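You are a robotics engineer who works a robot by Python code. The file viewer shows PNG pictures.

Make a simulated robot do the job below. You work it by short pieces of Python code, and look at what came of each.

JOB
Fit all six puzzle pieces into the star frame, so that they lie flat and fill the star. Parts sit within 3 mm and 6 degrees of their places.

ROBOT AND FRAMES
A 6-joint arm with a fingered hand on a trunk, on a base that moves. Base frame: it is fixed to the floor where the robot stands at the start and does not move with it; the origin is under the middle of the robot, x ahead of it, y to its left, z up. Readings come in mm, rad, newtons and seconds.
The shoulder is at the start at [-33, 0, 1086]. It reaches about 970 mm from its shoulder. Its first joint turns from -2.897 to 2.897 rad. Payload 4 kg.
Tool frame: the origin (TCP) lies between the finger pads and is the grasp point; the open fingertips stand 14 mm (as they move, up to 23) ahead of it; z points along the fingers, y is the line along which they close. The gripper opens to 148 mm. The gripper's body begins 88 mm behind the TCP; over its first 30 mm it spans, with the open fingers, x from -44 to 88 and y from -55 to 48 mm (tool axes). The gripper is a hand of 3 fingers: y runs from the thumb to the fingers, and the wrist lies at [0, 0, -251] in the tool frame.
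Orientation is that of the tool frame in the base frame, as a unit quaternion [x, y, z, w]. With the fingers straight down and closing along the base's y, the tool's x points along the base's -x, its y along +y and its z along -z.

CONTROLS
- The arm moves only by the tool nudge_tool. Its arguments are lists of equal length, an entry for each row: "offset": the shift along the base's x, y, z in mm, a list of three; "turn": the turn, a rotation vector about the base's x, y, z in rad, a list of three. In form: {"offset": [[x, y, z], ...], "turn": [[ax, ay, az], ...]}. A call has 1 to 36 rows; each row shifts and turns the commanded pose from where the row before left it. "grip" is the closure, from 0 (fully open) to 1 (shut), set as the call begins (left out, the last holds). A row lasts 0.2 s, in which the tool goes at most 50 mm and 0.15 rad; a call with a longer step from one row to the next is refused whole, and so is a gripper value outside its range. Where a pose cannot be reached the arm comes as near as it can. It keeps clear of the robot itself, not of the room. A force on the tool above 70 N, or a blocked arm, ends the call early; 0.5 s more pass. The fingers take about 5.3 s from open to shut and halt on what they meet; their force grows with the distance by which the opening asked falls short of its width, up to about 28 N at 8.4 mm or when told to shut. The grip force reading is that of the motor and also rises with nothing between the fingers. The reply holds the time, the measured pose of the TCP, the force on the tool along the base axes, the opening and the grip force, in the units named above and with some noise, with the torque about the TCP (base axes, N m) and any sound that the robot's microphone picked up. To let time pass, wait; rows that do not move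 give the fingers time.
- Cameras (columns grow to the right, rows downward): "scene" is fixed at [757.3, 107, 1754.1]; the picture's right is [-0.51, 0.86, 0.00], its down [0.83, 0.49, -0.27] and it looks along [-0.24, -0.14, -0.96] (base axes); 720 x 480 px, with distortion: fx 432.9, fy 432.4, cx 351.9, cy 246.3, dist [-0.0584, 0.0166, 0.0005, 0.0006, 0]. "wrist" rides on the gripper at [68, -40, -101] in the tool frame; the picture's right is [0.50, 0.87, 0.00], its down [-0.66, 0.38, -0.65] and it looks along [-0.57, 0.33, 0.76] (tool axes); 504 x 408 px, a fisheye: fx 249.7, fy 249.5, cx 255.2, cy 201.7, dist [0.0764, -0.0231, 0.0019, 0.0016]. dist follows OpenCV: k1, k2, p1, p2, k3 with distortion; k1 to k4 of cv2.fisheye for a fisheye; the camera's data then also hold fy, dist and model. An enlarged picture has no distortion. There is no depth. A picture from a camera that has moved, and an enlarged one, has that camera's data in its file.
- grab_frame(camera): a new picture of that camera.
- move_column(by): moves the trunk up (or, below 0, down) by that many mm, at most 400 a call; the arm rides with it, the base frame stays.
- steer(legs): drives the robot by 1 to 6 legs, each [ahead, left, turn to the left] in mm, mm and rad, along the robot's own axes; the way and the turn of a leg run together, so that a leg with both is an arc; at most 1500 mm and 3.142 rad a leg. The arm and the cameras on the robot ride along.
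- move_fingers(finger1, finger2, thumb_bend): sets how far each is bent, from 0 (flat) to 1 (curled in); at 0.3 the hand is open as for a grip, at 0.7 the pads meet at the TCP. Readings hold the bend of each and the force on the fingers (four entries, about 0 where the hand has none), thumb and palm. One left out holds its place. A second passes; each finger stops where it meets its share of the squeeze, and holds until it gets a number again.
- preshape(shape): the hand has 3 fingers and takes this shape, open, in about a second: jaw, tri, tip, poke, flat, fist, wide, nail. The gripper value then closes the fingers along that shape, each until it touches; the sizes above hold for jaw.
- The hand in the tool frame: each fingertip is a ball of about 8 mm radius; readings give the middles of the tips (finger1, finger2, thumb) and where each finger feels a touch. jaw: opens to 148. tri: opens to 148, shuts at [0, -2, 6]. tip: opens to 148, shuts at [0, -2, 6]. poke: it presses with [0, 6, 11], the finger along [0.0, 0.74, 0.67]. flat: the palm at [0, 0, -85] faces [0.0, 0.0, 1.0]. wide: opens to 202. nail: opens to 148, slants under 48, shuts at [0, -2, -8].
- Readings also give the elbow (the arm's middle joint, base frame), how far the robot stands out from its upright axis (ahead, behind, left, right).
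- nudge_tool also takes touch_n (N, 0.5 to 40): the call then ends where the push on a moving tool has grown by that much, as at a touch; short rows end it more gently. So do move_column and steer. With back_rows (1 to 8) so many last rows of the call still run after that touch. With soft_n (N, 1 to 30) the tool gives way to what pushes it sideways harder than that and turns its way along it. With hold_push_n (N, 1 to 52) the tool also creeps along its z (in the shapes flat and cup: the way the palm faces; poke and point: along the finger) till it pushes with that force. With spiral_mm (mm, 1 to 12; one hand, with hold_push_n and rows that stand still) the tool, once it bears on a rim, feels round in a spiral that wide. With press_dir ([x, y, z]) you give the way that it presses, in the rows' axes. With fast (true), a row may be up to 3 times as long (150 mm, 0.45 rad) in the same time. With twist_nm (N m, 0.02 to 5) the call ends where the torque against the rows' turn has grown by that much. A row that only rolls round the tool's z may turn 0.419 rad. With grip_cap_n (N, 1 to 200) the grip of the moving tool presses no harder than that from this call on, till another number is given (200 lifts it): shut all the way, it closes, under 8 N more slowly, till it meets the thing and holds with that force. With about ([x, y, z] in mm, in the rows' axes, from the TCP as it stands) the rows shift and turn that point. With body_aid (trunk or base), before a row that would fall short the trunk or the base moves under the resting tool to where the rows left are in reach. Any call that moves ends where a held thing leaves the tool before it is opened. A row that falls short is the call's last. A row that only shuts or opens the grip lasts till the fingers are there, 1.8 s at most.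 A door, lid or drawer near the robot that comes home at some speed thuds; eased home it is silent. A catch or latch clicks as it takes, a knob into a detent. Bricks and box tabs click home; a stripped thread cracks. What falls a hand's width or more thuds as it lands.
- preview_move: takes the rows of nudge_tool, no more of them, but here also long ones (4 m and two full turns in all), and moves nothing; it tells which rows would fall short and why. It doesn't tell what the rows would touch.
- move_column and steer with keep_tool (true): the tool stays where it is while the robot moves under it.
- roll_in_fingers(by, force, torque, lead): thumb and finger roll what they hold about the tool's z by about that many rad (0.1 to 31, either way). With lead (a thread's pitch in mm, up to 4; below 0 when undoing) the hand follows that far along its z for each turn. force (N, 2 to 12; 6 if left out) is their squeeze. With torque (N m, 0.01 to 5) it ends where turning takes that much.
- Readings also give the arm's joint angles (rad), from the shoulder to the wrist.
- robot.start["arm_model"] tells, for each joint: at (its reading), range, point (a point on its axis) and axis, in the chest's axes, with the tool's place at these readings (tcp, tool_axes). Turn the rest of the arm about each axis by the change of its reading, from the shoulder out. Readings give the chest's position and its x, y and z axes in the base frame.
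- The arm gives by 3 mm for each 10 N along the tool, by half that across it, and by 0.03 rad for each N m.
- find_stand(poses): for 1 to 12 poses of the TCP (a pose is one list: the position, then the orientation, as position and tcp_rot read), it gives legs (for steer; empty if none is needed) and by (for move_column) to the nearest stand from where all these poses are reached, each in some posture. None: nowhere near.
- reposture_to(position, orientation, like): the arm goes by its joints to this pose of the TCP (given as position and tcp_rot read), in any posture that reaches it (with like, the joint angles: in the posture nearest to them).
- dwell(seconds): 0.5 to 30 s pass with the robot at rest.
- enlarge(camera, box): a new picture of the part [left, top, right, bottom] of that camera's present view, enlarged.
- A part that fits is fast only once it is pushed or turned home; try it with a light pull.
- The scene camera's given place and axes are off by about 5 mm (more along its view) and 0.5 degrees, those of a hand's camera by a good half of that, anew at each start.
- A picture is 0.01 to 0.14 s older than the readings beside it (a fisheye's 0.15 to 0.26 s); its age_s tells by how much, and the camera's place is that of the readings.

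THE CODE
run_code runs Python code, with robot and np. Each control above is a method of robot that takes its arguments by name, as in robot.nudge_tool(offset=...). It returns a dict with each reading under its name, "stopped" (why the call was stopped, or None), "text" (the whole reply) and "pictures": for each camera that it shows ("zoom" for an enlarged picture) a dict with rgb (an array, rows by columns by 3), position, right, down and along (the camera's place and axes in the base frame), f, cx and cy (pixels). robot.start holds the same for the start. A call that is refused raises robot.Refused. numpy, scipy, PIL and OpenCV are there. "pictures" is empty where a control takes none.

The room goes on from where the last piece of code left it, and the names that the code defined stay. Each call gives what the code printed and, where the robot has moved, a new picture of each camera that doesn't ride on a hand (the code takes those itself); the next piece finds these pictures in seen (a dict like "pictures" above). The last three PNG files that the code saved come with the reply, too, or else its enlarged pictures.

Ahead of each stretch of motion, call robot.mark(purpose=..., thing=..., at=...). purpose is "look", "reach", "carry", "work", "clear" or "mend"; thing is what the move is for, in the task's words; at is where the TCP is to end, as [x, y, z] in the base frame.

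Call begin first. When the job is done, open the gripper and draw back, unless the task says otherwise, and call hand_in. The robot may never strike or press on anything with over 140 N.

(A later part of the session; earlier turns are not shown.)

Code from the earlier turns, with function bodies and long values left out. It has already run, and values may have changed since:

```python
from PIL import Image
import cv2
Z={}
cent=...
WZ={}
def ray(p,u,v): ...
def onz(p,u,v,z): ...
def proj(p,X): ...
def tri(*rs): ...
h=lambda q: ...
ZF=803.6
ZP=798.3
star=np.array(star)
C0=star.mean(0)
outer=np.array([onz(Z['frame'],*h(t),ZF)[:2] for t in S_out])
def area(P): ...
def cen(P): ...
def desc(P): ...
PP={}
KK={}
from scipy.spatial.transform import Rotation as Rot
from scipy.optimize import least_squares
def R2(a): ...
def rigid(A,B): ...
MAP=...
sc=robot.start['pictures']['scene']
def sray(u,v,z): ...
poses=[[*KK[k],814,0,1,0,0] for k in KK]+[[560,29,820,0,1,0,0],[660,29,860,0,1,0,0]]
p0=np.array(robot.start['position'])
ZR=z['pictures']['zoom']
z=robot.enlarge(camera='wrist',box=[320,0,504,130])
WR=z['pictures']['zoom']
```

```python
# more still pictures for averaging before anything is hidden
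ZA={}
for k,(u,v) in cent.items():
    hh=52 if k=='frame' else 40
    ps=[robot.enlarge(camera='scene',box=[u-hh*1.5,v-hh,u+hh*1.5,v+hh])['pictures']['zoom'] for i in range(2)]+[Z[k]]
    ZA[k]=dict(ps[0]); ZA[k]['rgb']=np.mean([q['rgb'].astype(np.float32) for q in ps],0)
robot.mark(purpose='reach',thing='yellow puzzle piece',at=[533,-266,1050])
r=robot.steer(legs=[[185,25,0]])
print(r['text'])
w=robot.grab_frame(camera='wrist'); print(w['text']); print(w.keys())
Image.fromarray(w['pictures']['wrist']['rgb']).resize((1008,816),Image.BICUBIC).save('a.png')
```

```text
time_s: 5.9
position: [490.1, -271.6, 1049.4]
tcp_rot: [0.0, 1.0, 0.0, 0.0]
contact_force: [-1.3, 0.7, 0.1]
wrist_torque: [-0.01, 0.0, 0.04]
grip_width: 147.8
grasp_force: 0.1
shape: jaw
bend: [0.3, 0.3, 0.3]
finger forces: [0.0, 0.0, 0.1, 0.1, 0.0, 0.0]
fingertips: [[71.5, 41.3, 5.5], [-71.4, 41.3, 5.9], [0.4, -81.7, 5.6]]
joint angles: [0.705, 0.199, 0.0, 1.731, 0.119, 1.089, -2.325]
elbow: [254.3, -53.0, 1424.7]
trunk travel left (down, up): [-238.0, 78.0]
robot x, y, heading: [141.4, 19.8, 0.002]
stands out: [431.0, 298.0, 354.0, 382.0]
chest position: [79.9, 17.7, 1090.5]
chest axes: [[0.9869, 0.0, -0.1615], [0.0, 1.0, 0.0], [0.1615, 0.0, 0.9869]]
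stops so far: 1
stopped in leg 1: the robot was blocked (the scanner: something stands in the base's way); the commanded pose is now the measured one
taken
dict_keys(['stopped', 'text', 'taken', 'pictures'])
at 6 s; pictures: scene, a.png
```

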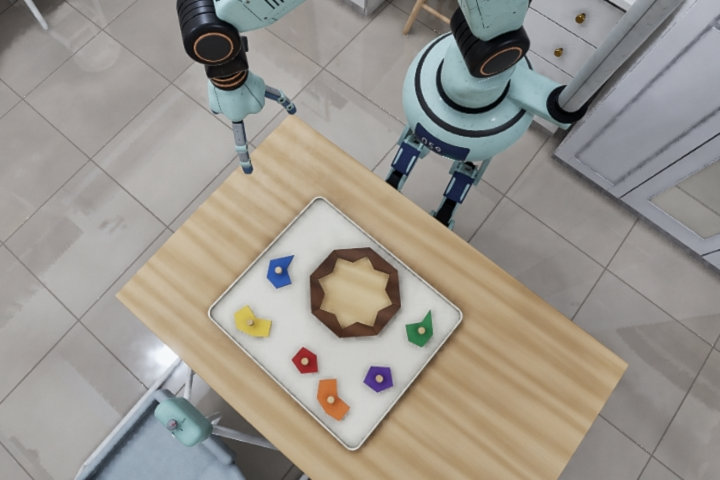

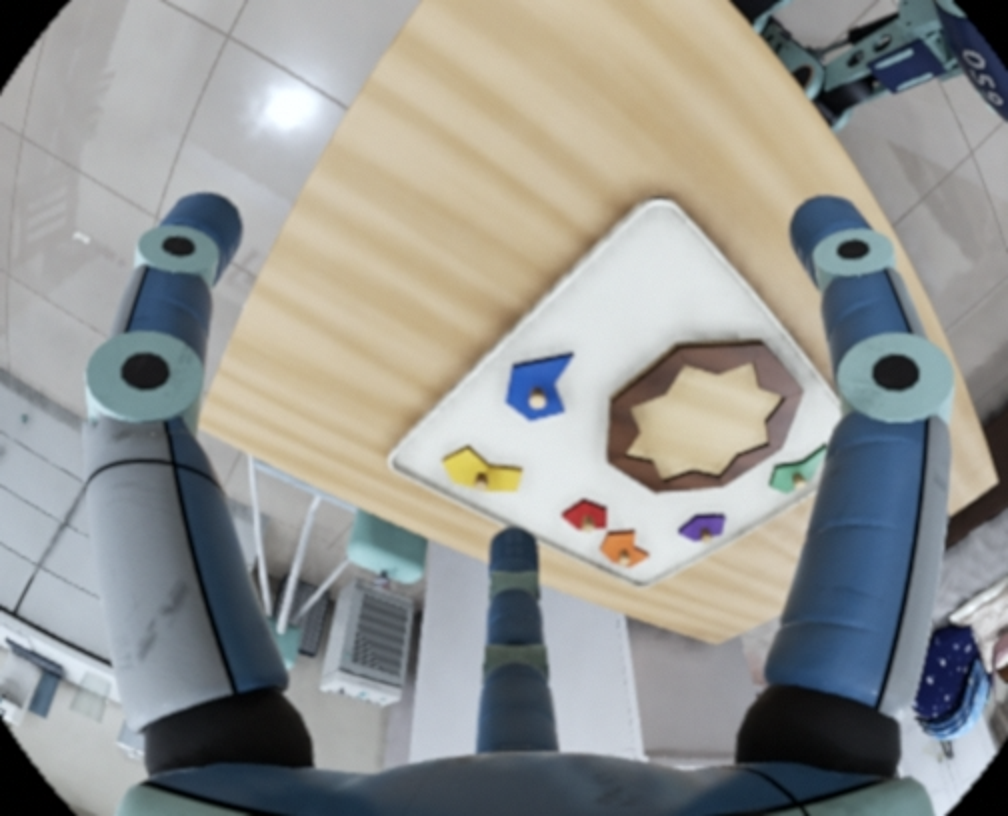

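```python
p0=np.array(r['position'])
for k in KK:
  for zz in [812,850]:
    print(k,zz,robot.preview_move(offset=[(np.r_[KK[k],zz]-p0).tolist()],turn=[[0,0,0]])['text'].split('\n')[0])
for dx in [-10,-5,5,10,15,20,25]:
    print(dx,robot.preview_move(offset=[(np.r_[KK['orange']+[dx,0],814]-p0).tolist()],turn=[[0,0,0]])['text'].split('\n')[0])
poses=[[*KK[k],814,0,1,0,0] for k in KK]+[[560,29,820,0,1,0,0],[660,29,860,0,1,0,0]]
print(robot.find_stand(poses=poses)['text'])
print(robot.find_stand(poses=[[*KK['orange'],814,0,1,0,0]])['text'])
print(w['taken'],{k:v for k,v in w['pictures']['wrist'].items() if k!='rgb'})
for i in range(4):
    q=robot.grab_frame(camera='wrist')['pictures']['wrist']; print(q['position'],q['right']*1000,q['along']*1000)
```

```text
blue 812 every row is in reach
blue 850 every row is in reach
yellow 812 every row is in reach
yellow 850 every row is in reach
red 812 every row is in reach
red 850 every row is in reach
orange 812 would fall short: row 1 (row 1: the arm is stretched; short by 7.0 mm and 0.0 rad; the last pose is in reach with the trunk moved by 50.0 mm; with body_aid the robot looks for a place from which the rows are in reach)
orange 850 would fall short: row 1 (row 1: the arm is stretched; short by 5.0 mm and 0.0 rad; the last pose is in reach with the trunk moved by 50.0 mm; with body_aid the robot looks for a place from which the rows are in reach)
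purple 812 every row is in reach
purple 850 every row is in reach
green 812 every row is in reach
green 850 every row is in reach
-10 every row is in reach
-5 every row is in reach
5 would fall short: row 1 (row 1: the arm is stretched; short by 14.0 mm and 0.0 rad; the last pose is in reach with the trunk moved by 50.0 mm; with body_aid the robot looks for a place from which the rows are in reach)
10 would fall short: row 1 (row 1: the arm is stretched; short by 21.0 mm and 0.0 rad; no clear posture reaches the last pose from here; it does with the base 100.0 mm ahead and 0.0 to the left; it does with the tool turned by [0.367, -0.367, 0.0] rad about the base axes; with body_aid the robot looks for a place from which the rows are in reach)
15 would fall short: row 1 (row 1: the arm is stretched; short by 27.0 mm and 0.0 rad; no clear posture reaches the last pose from here; it does with the base 100.0 mm ahead and 0.0 to the left; it does with the tool turned by [0.367, -0.367, 0.0] rad about the base axes; with body_aid the robot looks for a place from which the rows are in reach)
20 would fall short: row 1 (row 1: the arm is stretched; short by 34.0 mm and 0.0 rad; no clear posture reaches the last pose from here; it does with the base 100.0 mm ahead and 0.0 to the left; it does with the tool turned by [0.367, -0.367, 0.0] rad about the base axes; with body_aid the robot looks for a place from which the rows are in reach)
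25 would fall short: row 1 (row 1: the arm is stretched; short by 41.0 mm and 0.0 rad; no clear posture reaches the last pose from here; it does with the base 100.0 mm ahead and 0.0 to the left; it does with the tool turned by [0.367, -0.367, 0.0] rad about the base axes; with body_aid the robot looks for a place from which the rows are in reach)
legs: None
by: None
legs: None
by: None
 {'position': array([ 420. , -312.1, 1152.2]), 'right': array([-0.5 ,  0.87,  0.  ]), 'down': array([0.65, 0.38, 0.66]), 'along': array([ 0.57,  0.33, -0.76]), 'f': 249.7, 'cx': 255.2, 'cy': 201.7, 'fy': 249.5, 'dist': array([ 0.08, -0.02,  0.  ,  0.  ]), 'model': 'fisheye', 'age_s': 0.182}
[ 420.  -312.1 1152.2] [-501.4  865.2    0.4] [ 566.9  328.8 -755.3]
[ 420.  -312.1 1152.2] [-501.4  865.2    0.4] [ 566.9  328.8 -755.3]
[ 420.  -312.1 1152.2] [-501.4  865.2    0.4] [ 566.9  328.8 -755.3]
[ 420.  -312.1 1152.2] [-501.4  865.2    0.4] [ 566.9  328.8 -755.3]
at 6 s; pictures: scene
```

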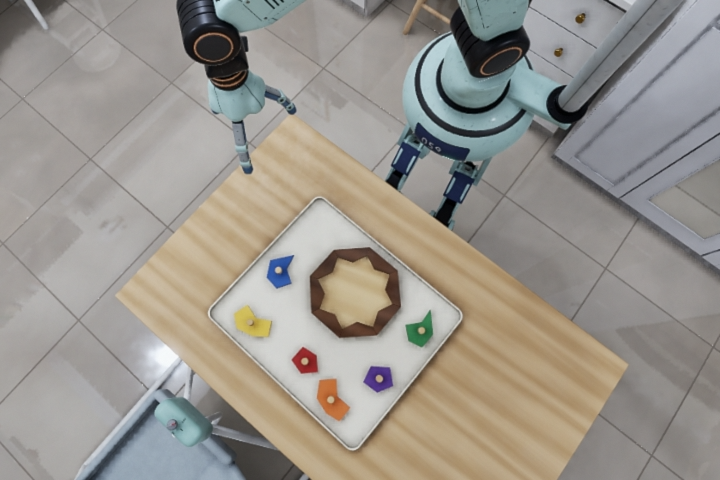

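```python
def fish(p,X):
    X=np.atleast_2d(X)-p['position']; x=X@p['right'];y=X@p['down'];z=X@p['along']
    rr=np.hypot(x,y); th=np.arctan2(rr,z); k=[0.0764,-0.0231,0.0019,0.0016]
    td=th*(1+k[0]*th**2+k[1]*th**4+k[2]*th**6+k[3]*th**8)
    return np.stack([255.2+249.7*td*x/rr,201.7+249.5*td*y/rr],1)
def wshot(X,cam=None,mar=8,minw=60):
    cam=cam or robot.grab_frame(camera='wrist')['pictures']['wrist']
    uv=fish(cam,X); lo=uv.min(0)-mar; hi=uv.max(0)+mar; c=(lo+hi)/2; hw=min(max((hi-lo).max(),minw),400)/2
    c=np.clip(c,hw,[504-hw,408-hw])
    return robot.enlarge(camera='wrist',box=[float(c[0]-hw),float(c[1]-hw),float(c[0]+hw),float(c[1]+hw)])['pictures']['zoom']
z3=lambda P,z:np.c_[P,np.full(len(P),z)]
cam=w['pictures']['wrist']
V1={k:wshot(z3(PP[k],ZP),cam,minw=80) for k in PP}; V1['frame']=wshot(z3(outer,ZF),cam)
ims=[V1[k]['rgb'] for k in ['blue','yellow','red','frame','purple','green']]
Image.fromarray(np.vstack([np.hstack(ims[:3]),np.hstack(ims[3:])])).save('a.png')
Image.fromarray(ZA['yellow']['rgb'][110:350,230:510].astype(np.uint8)).resize((1400,1200),Image.NEAREST).save('b.png')
print(repr(V1['frame']['right'].tolist()),V1['frame']['position'].tolist(),r['tcp_rot'],r['position'])
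```

```text
[-0.5014, 0.8652, 0.0004] [420.0, -312.1, 1152.2] [0.0, 1.0, 0.0, 0.0] [490.1, -271.6, 1049.4]
at 6 s; pictures: a.png, b.png
```

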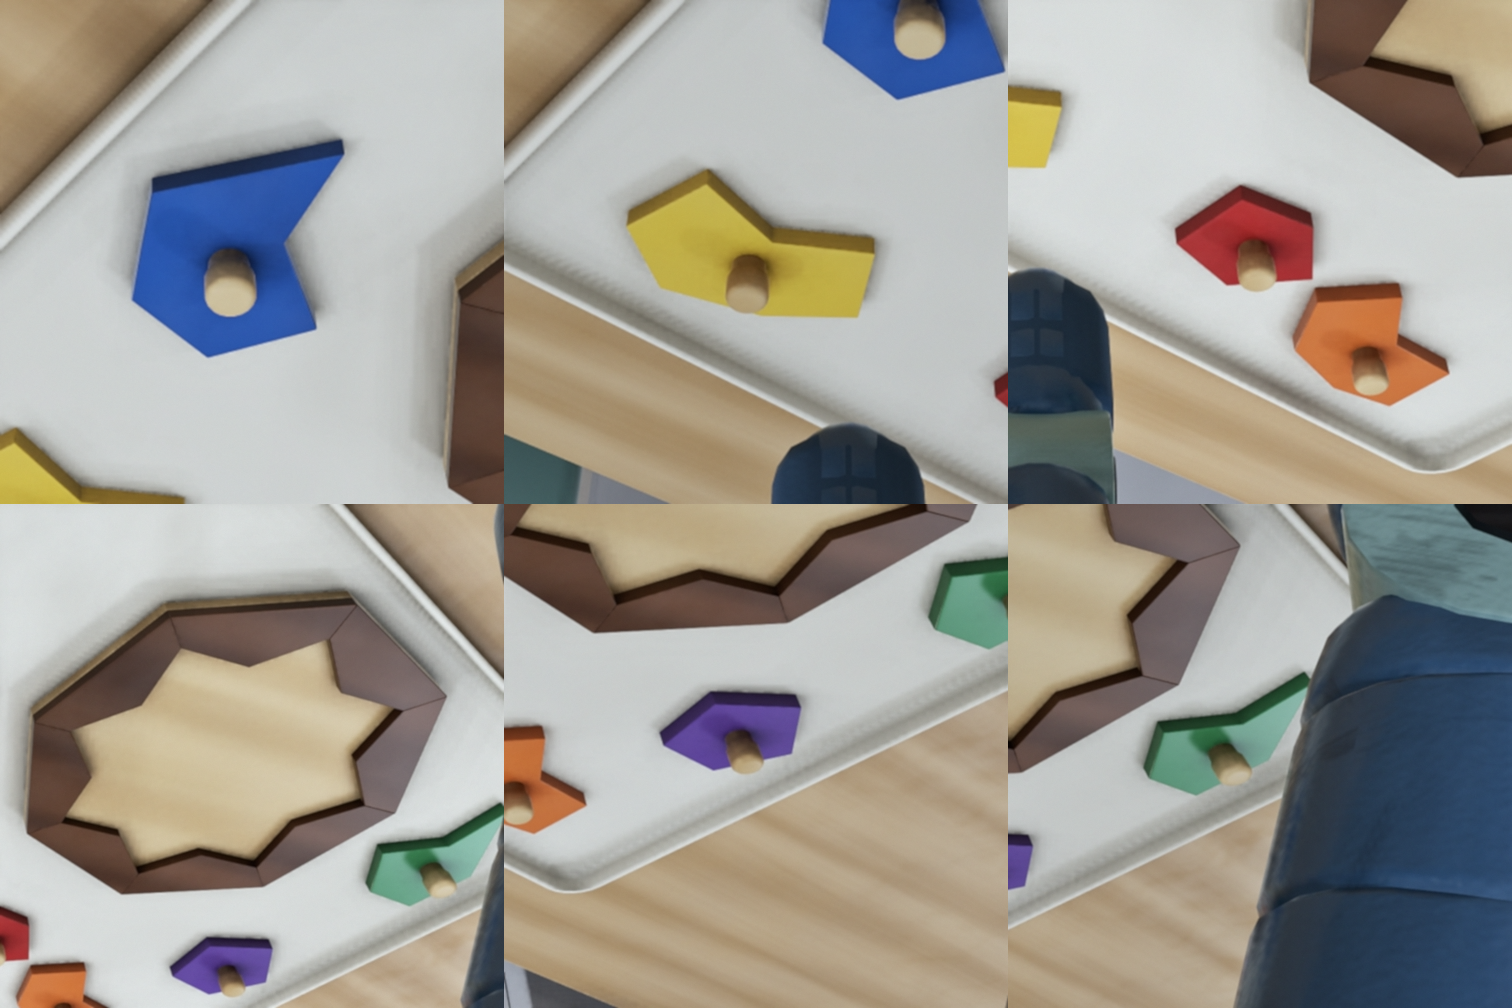

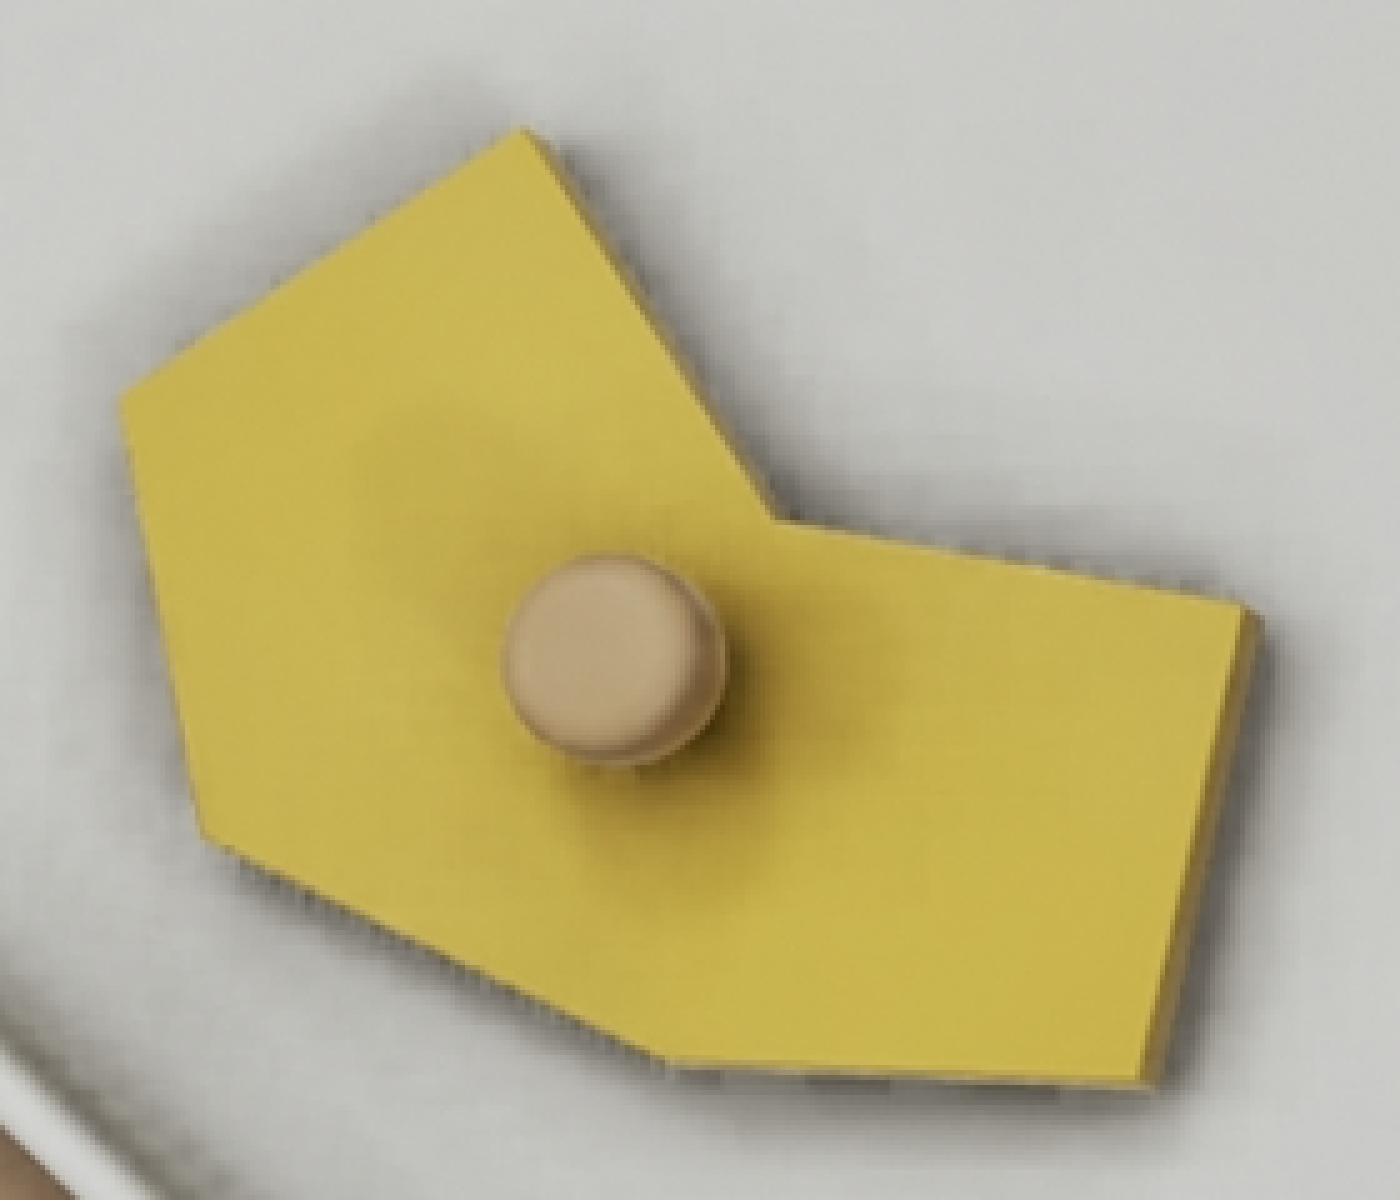

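```python
lib=r'''
from scipy.ndimage import map_coordinates, gaussian_filter1d
NAMES=['blue','yellow','red','orange','purple','green']
def camRt(p,corr=None):
    R=np.stack([p['right'],p['down'],p['along']],1).astype(float); u,_,vt=np.linalg.svd(R); R=u@vt
    o=np.array(p['position'],float)
    if corr is not None:
        o=o+R@corr[3:]; R=R@Rot.from_rotvec(corr[:3]).as_matrix()
    return R,o
def pr(p,Ro,X):
    Y=(np.atleast_2d(X)-Ro[1])@Ro[0]
    return np.stack([p['cx']+p['f']*Y[:,0]/Y[:,2],p['cy']+p['f']*Y[:,1]/Y[:,2]],1)
def ccw(P): return P if area(P)>0 else P[::-1]
def starpoly(F):
    a=F[3]-np.arange(16)*np.pi/8; rr=np.where(np.arange(16)%2==0,F[4],F[5])
    return F[:2]+np.c_[np.cos(a),np.sin(a)]*rr[:,None]
def octpoly(F):
    a=F[3]-np.arange(8)*np.pi/4
    return F[:2]+np.c_[np.cos(a),np.sin(a)]*F[6]
def frameV(F):
    S=starpoly(F);O=octpoly(F)
    return np.vstack([z3(S,F[2]),z3(S,F[2]-F[7]),z3(O,F[2]),z3(O,F[2]-F[7])])
def prismV(P,z,th): return np.vstack([z3(P,z),z3(P,z-th)])
def inpoly(P,q):
    x,y=q[:,0][:,None],q[:,1][:,None];A=P;B=np.roll(P,-1,0)
    return (((A[:,1]>y)!=(B[:,1]>y))&(x<(B[:,0]-A[:,0])*(y-A[:,1])/(B[:,1]-A[:,1]+1e-12)+A[:,0])).sum(1)%2==1
def sdist(P,q):
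    A=P;E=np.roll(P,-1,0)-P
    t=np.clip(((q[:,None]-A)*E).sum(2)/(E*E).sum(1),0,1)
    d=np.linalg.norm(q[:,None]-A-t[...,None]*E,axis=2).min(1)
    return np.where(inpoly(P,q),-d,d)
def ring_edges(V,i0,n,p,Ro,hole=False,minw=4.5):
    out=[]
    for i in range(n):
        a,b=i0+i,i0+(i+1)%n; e=V[b]-V[a]; up=V[a]-V[a+n]; nr=np.cross(up,e)*(-1 if hole else 1)
        vis=nr@(Ro[1]-V[a])>0
        if ((V[[a,b]]-Ro[1])@Ro[0][:,2]).min()<15: continue
        uv=pr(p,Ro,V[[a,b,a+n,b+n]]); t=uv[1]-uv[0]; t/=np.linalg.norm(t)
        wd=abs(((uv[2]+uv[3])/2-uv[0])@[-t[1],t[0]])
        if not vis: out.append((a,b,'sil',99))
        elif wd<minw: out.append((a+n,b+n,'thin',99))
        else: out+= [(a,b,'crease',wd),(a+n,b+n,'bot',wd)]
    return out
def occluded(X,o,occ,skip=None,mar=1.0):
    bad=np.zeros(len(X),bool); d=o-X
    for k,V in occ.items():
        n=len(V)//2; zt=V[:n,2].mean(); zb=V[n:,2].mean(); c=cen(V[:n,:2])
        for zz in np.linspace(zt,zt+18,7):
            t=(zz-X[:,2])/d[:,2]; q=X[:,:2]+t[:,None]*d[:,:2]
            bad|=(t>0)&(np.linalg.norm(q-c,axis=1)<8+mar)
        if k!=skip:
            for zz in np.linspace(zb,zt,4):
                t=(zz-X[:,2])/d[:,2]; q=X[:,:2]+t[:,None]*d[:,:2]
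                bad|=(zz>X[:,2]+1.0)&(sdist(V[:n,:2],q)<mar)
    return bad
def feat(p):
    if 'feat' not in p:
        im=np.asarray(p['rgb'],np.float32); L=im.mean(2)
        p['feat']=np.stack([L,(im[...,0]-im[...,1]),((im[...,0]+im[...,1])/2-im[...,2])],2)
    return p['feat']
HUE={'blue':(-50,-115),'yellow':(18,110),'red':(125,55),'orange':(100,100),'purple':(32,-78),'green':(-80,10),'frame':(30,25)}
def measure(p,Ro,k,V,occ,w=5,mask=None,F=None,step=5,kinds=('sil','thin','crease','bot'),mar=1.0):
    fe=feat(p);H,W=fe.shape[:2]
    if k=='frame': E=ring_edges(V,0,16,p,Ro,True)+[e for e in ring_edges(V,32,8,p,Ro) if e[2]!='thin']
    else: E=ring_edges(V,0,len(V)//2,p,Ro)
    obs=[]
    for a,b,kind,wd in E:
        if kind not in kinds: continue
        uv=pr(p,Ro,V[[a,b]]); L=np.linalg.norm(uv[1]-uv[0])
        if L<16: continue
        ts=np.linspace(.08,.92,int(np.clip(L/step,3,40))); X=V[a]+ts[:,None]*(V[b]-V[a])
        q=pr(p,Ro,X); t=(uv[1]-uv[0])/L; nn=np.array([-t[1],t[0]])   # points to the inside of the material
        if k=='frame' and a<32: nn=-nn
        ww=min(w,max(wd/2,2))
        ok=(q[:,0]>ww+5)&(q[:,0]<W-ww-6)&(q[:,1]>ww+5)&(q[:,1]<H-ww-6)&~occluded(X,Ro[1],occ,k,mar)
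        if F is not None:
            d=Ro[1]-X; tt=(F[2]-X[:,2])/d[:,2]; qq=X[:,:2]+tt[:,None]*d[:,:2]
            ok&=~((X[:,2]<F[2]-.5)&(sdist(starpoly(F),qq)>-0.1)&(sdist(octpoly(F),qq)<0))
        if mask is not None: ok&=~mask(p,q)
        q=q[ok]
        if len(q)<2: continue
        ss=np.arange(-ww-4,ww+4.01,.25)
        G=q[:,None,None,:]+ss[None,:,None,None]*nn+np.arange(-2,3)[None,None,:,None]*t
        prof=np.stack([map_coordinates(fe[...,c],[G[...,1],G[...,0]],order=1,mode='nearest').mean(2) for c in range(3)],2)
        g=gaussian_filter1d(prof,3.2,axis=1,order=1)*4
        hv=np.array(HUE[k],float);hv/=np.linalg.norm(hv)
        if k=='frame': sc_=g[...,0] if kind=='crease' else -g[...,0]
        elif kind=='crease': sc_=g[...,0]+.5*(g[...,1:]@hv)
        else: sc_=g[...,1:]@hv
        s2=np.where(abs(ss)<=ww,sc_,-1e9); j=s2.argmax(1)
        for i,jj in enumerate(j):
            y0,y1,y2=sc_[i,jj-1:jj+2]
            if y1<(2.5 if kind=='crease' else 4) or y0>y1 or y2>y1: continue
            cin=prof[i,min(jj+12,len(ss)-1),1:]
            if cin@hv<(0.75 if k=='frame' else 0.93)*np.linalg.norm(cin): continue
            s_=ss[jj]+.25*.5*(y0-y2)/(y0-2*y1+y2-1e-9); m=q[i]+s_*nn
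            obs.append((a,b,(m[0]-p['cx'])/p['f'],(m[1]-p['cy'])/p['f'],p['f'],{'sil':1,'thin':.5,'crease':.8,'bot':.5}[kind]))
    return np.array(obs).reshape(-1,6)
def eres(obs,Ro,V):
    Y=(V-Ro[1])@Ro[0]; n=np.cross(Y[obs[:,0].astype(int)],Y[obs[:,1].astype(int)])
    return (n[:,0]*obs[:,2]+n[:,1]*obs[:,3]+n[:,2])/np.hypot(n[:,0],n[:,1])*obs[:,4]*obs[:,5]
def draw(p,Ro,Vs,obs=(),sc=2):
    im=cv2.resize(np.asarray(p['rgb']).astype(np.uint8),None,fx=sc,fy=sc,interpolation=cv2.INTER_CUBIC)
    for k,V in Vs.items():
        rings=[V[:16],V[32:40]] if k=='frame' else [V[:len(V)//2]]
        for Rr in rings:
            for A,B in zip(Rr,np.roll(Rr,-1,0)):
                if ((np.array([A,B])-Ro[1])@Ro[0][:,2]).min()<10: continue
                uv=(((pr(p,Ro,[A,B])+.5)*sc-.5)*16).round().astype(int)
                cv2.line(im,tuple(uv[0].tolist()),tuple(uv[1].tolist()),(0,255,255),1,cv2.LINE_AA,4)
    for ob in obs:
        for x in ob:
            cv2.circle(im,(int(round((x[2]*p['f']+p['cx']+.5)*sc-.5)),int(round((x[3]*p['f']+p['cy']+.5)*sc-.5))),1,(255,0,255),-1)
    return im
def lock(p,Ro,k,V,occ,F=None,ws=(14,8,4,3),mask=None):
    "image-only alignment (small camera turn) so that the right edges are picked"
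    R,o=Ro
    for w_ in ws:
        ob=measure(p,(R,o),k,V,occ,w=w_,F=F,mask=mask,kinds=('sil','thin') if w_>8 else ('sil','thin','crease','bot'))
        if len(ob)<8: return ob,(R,o)
        s=least_squares(lambda x:np.r_[eres(ob,(R@Rot.from_rotvec(x).as_matrix(),o),V),x*[30,30,200]],np.zeros(3),loss='soft_l1',f_scale=.5,x_scale=1e-3)
        R=R@Rot.from_rotvec(s.x).as_matrix()
    return ob[abs(eres(ob,(R,o),V))<2.0],(R,o)
'''
exec(lib)
F=np.array([*C0,ZF,np.radians(-123.2),87.05,66.85,106.7,5.0]); TH=7.0
Vs={k:prismV(PP[k],ZP,TH) for k in NAMES}
views=[('s',None,ZA[k],[k]) for k in ZA]
views+=[('w',0,WZ['frame'],['frame','purple']),('w',0,WZ['blue'],['blue','yellow']),('w',0,WZ['green'],['green','purple'])]
views+=[('w',1,V1[k],[k]) for k in V1]
OBS=[];tiles=[]
for c,vid,p,ks in views:
    for k in ks:
        V=frameV(F) if k=='frame' else Vs[k]
        Ro=camRt(p)
        # coarse start by search
        best=None
        for ax in ([0] if c=='s' else np.linspace(-.016,.016,5)):
          for ay in ([0] if c=='s' else np.linspace(-.016,.016,5)):
            R_=Ro[0]@Rot.from_rotvec([ax,ay,0]).as_matrix(); n=len(measure(p,(R_,Ro[1]),k,V,Vs,w=5,F=F,step=15))
            if best is None or n>best[0]: best=(n,R_)
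        ob,Ro2=lock(p,(best[1],Ro[1]),k,V,Vs,F,ws=(8,5,3,3))
        print(c,vid,k,len(ob),np.std(eres(ob,Ro2,V)).round(2),Rot.from_matrix(Ro[0].T@Ro2[0]).as_rotvec()*1000)
        OBS.append((c,vid,p,k,ob)); tiles.append(draw(p,Ro2,{k:V},[ob],1)[:480,(120 if c=='s' else 0):(600 if c=='s' else 480)])
Image.fromarray(np.vstack([np.hstack([tiles[i] for i in (0,1,7)]),np.hstack([tiles[i] for i in (13,14,19)])])).save('a.png')
```

```text
s None frame 340 0.46 [0.03 0.25 0.01]
s None blue 84 0.42 [-0.51  0.39  1.43]
s None yellow 130 0.51 [-0.8   1.1   2.71]
s None red 96 0.22 [ 0.46 -0.7  -4.3 ]
s None orange 139 0.32 [0.21 0.28 0.15]
s None purple 105 0.29 [-0.31 -0.92 -3.4 ]
s None green 123 0.37 [0.12 0.51 2.87]
w 0 frame 516 0.58 [1.58 5.16 2.02]
w 0 purple 65 0.13 [ 0.69  1.79 -1.25]
w 0 blue 143 0.38 [ 1.13  9.61 11.37]
w 0 yellow 135 0.28 [1.84 6.21 1.41]
w 0 green 101 0.3 [-0.46  2.19 -1.57]
w 0 purple 70 0.11 [ 0.59  1.96 -1.02]
w 1 blue 154 0.41 [2.34 8.95 6.61]
w 1 yellow 157 0.33 [3.03 6.47 3.93]
w 1 red 88 0.23 [2.85 3.97 4.28]
w 1 orange 110 0.34 [3.25 3.22 6.22]
w 1 purple 85 0.14 [0.98 0.43 0.4 ]
w 1 green 111 0.25 [0.79 0.7  2.92]
w 1 frame 383 0.72 [ 4.78  2.15 10.9 ]
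at 6 s; pictures: a.png
```

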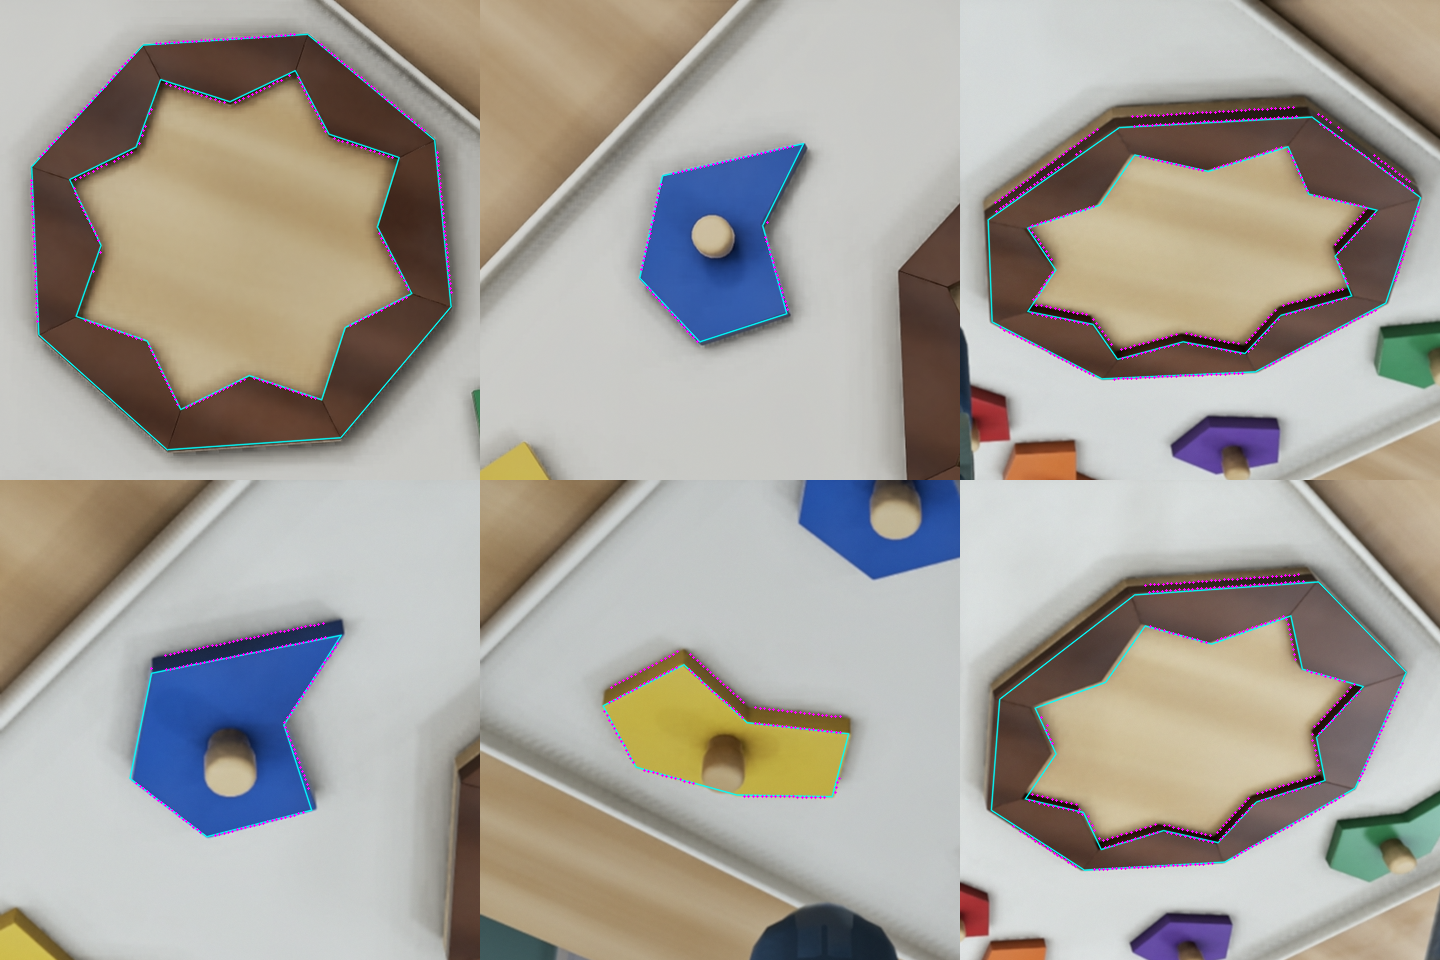

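```python
lib2=r'''
M=dict(cs=np.zeros(6),cw=np.zeros(6),F=F.copy(),zp=np.array([ZP,TH]))
for k in NAMES: M[k]=PP[k].ravel().copy()
PRI={'cs':np.r_[[.006]*3,4,4,7],'cw':np.r_[[.004]*3,2.5,2.5,3.5]}
VP=np.r_[[.0012]*3,[.35]*3]
def getcam(M,c,vid,p): return camRt(p,M['cs'] if c=='s' else M['cw']+M.get(('v',vid),0))
def getV(M,k): return frameV(M['F']) if k=='frame' else prismV(M[k].reshape(-1,2),*M['zp'])
def bundle(M,OBS,keys=None,iters=6,getV=getV,extra=None,deps=None):
    for c,vid,*_ in OBS:
        if c=='w': M.setdefault(('v',vid),np.zeros(6))
    keys=keys or list(M); ix={};n=0
    for k in keys: ix[k]=slice(n,n+len(M[k])); n+=len(M[k])
    for it in range(iters):
        A=np.eye(n)*1e-6;b=np.zeros(n)
        for k in keys:
            s=PRI.get(k,VP if (isinstance(k,tuple) and k[0]=='v') else None)
            if s is not None:
                i=np.arange(n)[ix[k]]; A[i,i]+=1/s**2; b[i]-=M[k]/s**2
        terms=[]
        for c,vid,p,k,ob in OBS:
            if len(ob)<3: continue
            dk=(['cs'] if c=='s' else ['cw',('v',vid)])+(deps(k) if deps else (['F'] if k=='frame' else [k,'zp']))
            terms.append((lambda M,c=c,vid=vid,p=p,k=k,ob=ob: eres(ob,getcam(M,c,vid,p),getV(M,k)),dk,True))
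        for f,dk,rob in terms+(extra or []):
            r0=f(M);J=[];I=[]
            for d in dk:
                if d not in ix: continue
                for j in range(len(M[d])):
                    M[d][j]+=1e-5; J.append((f(M)-r0)/1e-5); M[d][j]-=1e-5; I.append(ix[d].start+j)
            if not J: continue
            J=np.array(J).T; wt=1/(1+(r0/.7)**2) if rob else np.ones(len(r0))
            A[np.ix_(I,I)]+=J.T@(J*wt[:,None]); b[I]-=J.T@(wt*r0)
        dx=np.linalg.solve(A,b)
        for k in keys: M[k]+=dx[ix[k]]
    sd=np.sqrt(np.diag(np.linalg.inv(A)))
    return {k:sd[ix[k]] for k in keys}
def remeasure(OBS,w=3):
    Vs={k:getV(M,k) for k in NAMES}
    return [(c,vid,p,k,measure(p,getcam(M,c,vid,p),k,getV(M,k),Vs,w=w,F=M['F'],mask=p.get('mask'))) for c,vid,p,k,ob in OBS]
def report(sd):
    for k in M:
        if k not in NAMES:
            s=np.r_[[1000]*3,1,1,1] if len(M[k])==6 else 1
            print(k,M[k]*s,'+-',sd.get(k,0)*s)
'''
exec(lib2)
for w_ in (4,3,3):
    sd=bundle(M,OBS); OBS=remeasure(OBS,w_)
sd=bundle(M,OBS); report(sd)
for c,vid,p,k,ob in OBS: print(c,vid,k,len(ob),np.std(eres(ob,getcam(M,c,vid,p),getV(M,k))).round(2),np.mean(eres(ob,getcam(M,c,vid,p),getV(M,k))).round(2))
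for k in NAMES: print(k,cen(M[k].reshape(-1,2)),*desc(M[k].reshape(-1,2)))
```

```text
cs [ 1.51 -3.64 -4.95 -1.1  -0.97  1.14] +- [1.84 1.59 2.44 2.55 2.84 3.5 ]
cw [ 0.02 -1.03  1.69  0.43  0.31  0.45] +- [0.89 1.77 1.97 2.19 2.35 2.86]
F [611.25  24.06 806.53  -2.14  87.27  66.84 106.81   5.47] +- [2.54 2.42 3.09 0.   0.32 0.24 0.38 0.09]
zp [801.42   7.02] +- [3.1  0.07]
('v', 0) [-0.53  0.23 -0.98  0.03  0.06 -0.12] +- [0.86 0.87 0.84 0.31 0.31 0.3 ]
('v', 1) [ 0.54 -0.32  1.14 -0.02 -0.05  0.12] +- [0.86 0.88 0.85 0.31 0.31 0.3 ]
s None frame 348 0.2 0.08
s None blue 85 0.22 -0.02
s None yellow 126 0.45 0.39
s None red 98 0.13 0.08
s None orange 139 0.07 0.04
s None purple 105 0.1 -0.02
s None green 123 0.28 0.21
w 0 frame 554 0.15 -0.01
w 0 purple 65 0.16 0.08
w 0 blue 146 0.19 -0.02
w 0 yellow 136 0.08 -0.07
w 0 green 98 0.28 -0.16
w 0 purple 71 0.13 0.03
w 1 blue 172 0.51 0.23
w 1 yellow 168 0.11 -0.11
w 1 red 89 0.14 -0.08
w 1 orange 109 0.21 -0.1
w 1 purple 87 0.16 0.05
w 1 green 112 0.28 -0.1
w 1 frame 497 0.11 -0.03
blue [ 658.9  -145.76] [54.98 35.01 35.89 34.69 33.27 40.77] [112.61  50.83 223.79  90.97 114.94 126.86]
yellow [ 787.11 -135.07] [35.6  35.99 35.2  34.55 38.62 33.5  35.04] [ 90.17 224.8   89.74  97.68 158.17 129.5  109.95]
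red [794.94  10.23] [34.33 35.34 34.91 36.64 36.8 ] [ 99.4  127.75  89.78 121.86 101.21]
orange [832.86  97.67] [35.   35.76 35.81 34.9  31.9  36.6  36.81] [103.34  90.25 224.59  90.21 100.18 154.31 137.12]
purple [745.32 162.58] [40.49 38.2  37.   36.01 37.09] [112.54 103.7  102.35 121.9   99.5 ]
green [612.62 191.24] [35.65 34.3  54.55 36.65 32.01 34.78] [ 90.56 224.81  39.3  134.86 106.04 124.43]
at 6 s; pictures: none, as the robot has not moved
```

```python
lib3=r'''
R0=Rot.from_quat([0,1,0,0])
def yawof(r): return (Rot.from_quat(r['tcp_rot'])*R0.inv()).as_rotvec()[2]
def rows(pts,dyaw=0.,vmax=42,wmax=.135,nmin=3,yspan=(0,1),tilt=None,rnd=25):
    "smooth rows along a polyline of relative points (corners rounded)"
    P=np.vstack([np.zeros(3),np.array(pts,float)]); Q=[P[0]]
    for i in range(1,len(P)-1):
        a=P[i-1]-P[i];b=P[i+1]-P[i];la,lb=np.linalg.norm(a),np.linalg.norm(b)
        A=P[i]+a/la*min(rnd,la/2);B=P[i]+b/lb*min(rnd,lb/2)
        Q+=[(1-t)**2*A+2*t*(1-t)*P[i]+t*t*B for t in np.linspace(0,1,12)]
    Q=np.array(Q+[P[-1]]); s=np.r_[0,np.cumsum(np.linalg.norm(np.diff(Q,axis=0),axis=1))]
    for n in range(nmin,37):
        u=np.linspace(0,1,n+1); e=.5-.5*np.cos(np.pi*u); e=.8*e+.2*u
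        X=np.stack([np.interp(e*s[-1],s,Q[:,j]) for j in range(3)],1)
        v=np.clip((u-yspan[0])/(yspan[1]-yspan[0]),0,1); y=(.5*(.5-.5*np.cos(np.pi*v))+.5*v)*dyaw
        d=np.diff(X,axis=0);dy=np.diff(y)
        if np.linalg.norm(d,axis=1).max()<=vmax and abs(dy).max()<=wmax: break
    T=np.c_[np.zeros((n,2)),dy]
    if tilt is not None: T[:,:2]+=np.outer(np.diff(e),tilt[:2])
    return dict(offset=d.tolist(),turn=T.tolist())
def short(r):
    print('t',r['time_s'],'pos',r['position'],'rot mrad',(Rot.from_quat(r['tcp_rot'])*R0.inv()*Rot.from_rotvec([0,0,-yawof(r)])).as_rotvec()*1000,'yaw',round(np.degrees(yawof(r)),2),'F',r['contact_force'],'w',r['grip_width'],'gf',r['grasp_force'],'\n  ff',r['finger forces'],'tips',r['fingertips'],'q',r['joint angles'],'stopped',r['stopped'])
def wcam(): return robot.grab_frame(camera='wrist')['pictures']['wrist']
def save(a,n='a',sc=1):
    a=np.asarray(a).astype(np.uint8); Image.fromarray(cv2.resize(a,None,fx=sc,fy=sc,interpolation=cv2.INTER_CUBIC)).save(n+'.png')
def poly(k): return M[k].reshape(-1,2)
'''
exec(lib3)
tgt=np.r_[cen(poly('yellow')),862]
rw=rows([tgt-r['position']],np.radians(-30),nmin=16)
print(robot.preview_move(**rw)['text'])
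robot.mark(purpose='reach',thing='yellow puzzle piece',at=[*cen(poly('yellow')).tolist(),818])
r=robot.nudge_tool(**rw,grip=0.76); print(r['text']); short(r)
cam=wcam(); save(cam['rgb'],'a',2)
```

```text
every row is in reach
fingertips at the last pose, as now bent (base frame): [[747.0, -64.0, 857.0], [870.0, -134.0, 857.0], [747.0, -206.0, 857.0]]
time_s: 9.4
position: [788.9, -135.9, 861.9]
tcp_rot: [0.259, 0.966, -0.001, 0.002]
contact_force: [-0.1, -0.3, 0.6]
wrist_torque: [0.01, 0.04, 0.01]
grip_width: 35.9
grasp_force: 0.1
shape: jaw
bend: [0.61, 0.61, 0.6]
finger forces: [0.1, 0.0, 0.1, 0.0, 0.0, 0.0]
fingertips: [[21.6, 13.2, 5.6], [-22.6, 13.9, 6.5], [-0.3, -26.1, 6.8]]
joint angles: [0.229, 0.998, 0.0, 0.782, 0.038, 1.201, -1.286]
elbow: [459.6, -54.5, 1203.9]
joints allow a turn about the tool's z of: [4.189, -1.571]
trunk travel left (down, up): [-238.0, 78.0]
robot x, y, heading: [141.4, 19.8, 0.002]
stands out: [710.0, 298.0, 354.0, 260.0]
chest position: [79.9, 17.7, 1090.5]
chest axes: [[0.9869, 0.0, -0.1615], [0.0, 1.0, -0.0001], [0.1615, 0.0001, 0.9869]]
stops so far: 1
t 9.4 pos [788.9, -135.9, 861.9] rot mrad [-2.97 -3.35 -0.  ] yaw -30.02 F [-0.1, -0.3, 0.6] w 35.9 gf 0.1 
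  ff [0.1, 0.0, 0.1, 0.0, 0.0, 0.0] tips [[21.6, 13.2, 5.6], [-22.6, 13.9, 6.5], [-0.3, -26.1, 6.8]] q [0.229, 0.998, 0.0, 0.782, 0.038, 1.201, -1.286] stopped None
at 10 s; pictures: scene, a.png
```

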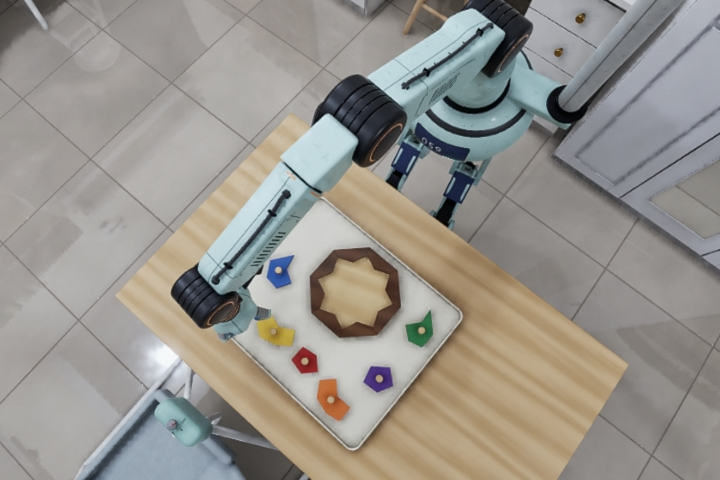

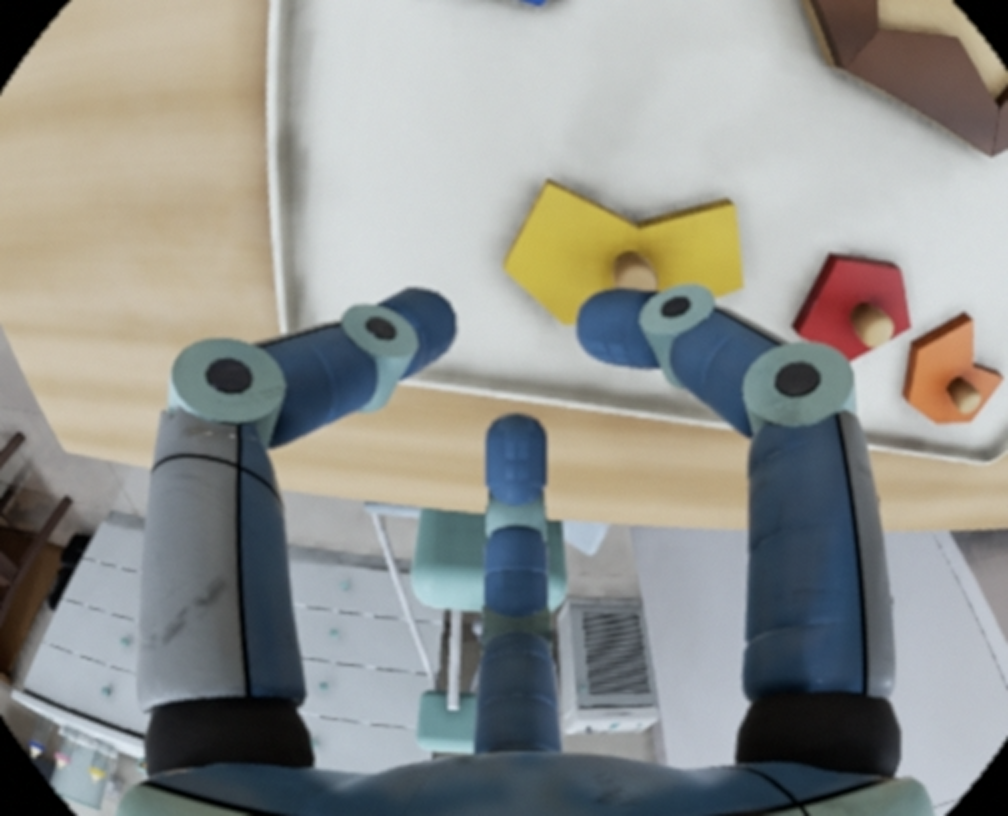

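```python
print(sray(274,331,815),sray(252,322,815))
S2=robot.enlarge(camera='scene',box=[274-60,331-40,274+60,331+40])['pictures']['zoom']
S2all=robot.enlarge(camera='scene',box=[200,225,480,430])['pictures']['zoom']
Vs={k:getV(M,k) for k in NAMES}
save(draw(S2all,getcam(M,'s',None,S2all),dict(Vs,frame=frameV(M['F']))),'a')
c2=sray(274,331,815)[:2]+[0,-4]
V2={'yellow':wshot(z3(poly('yellow')-cen(poly('yellow'))+c2,801),cam,mar=15),'red':wshot(z3(poly('red'),801),cam),'orange':wshot(z3(poly('orange'),801),cam),
    'frame':robot.enlarge(camera='wrist',box=[400,0,500,100])['pictures']['zoom'],'tips':robot.enlarge(camera='wrist',box=[180,110,340,270])['pictures']['zoom']}
ims=[V2[k]['rgb'] for k in V2]+[cv2.resize(S2['rgb'][:480,120:600],(504,504))]
save(np.vstack([np.hstack(ims[:3]),np.hstack(ims[3:])]),'b')
r2=r
```

```text
[775.39 -76.13 815.  ] [ 783.59 -127.64  815.  ]
at 10 s; pictures: a.png, b.png
```

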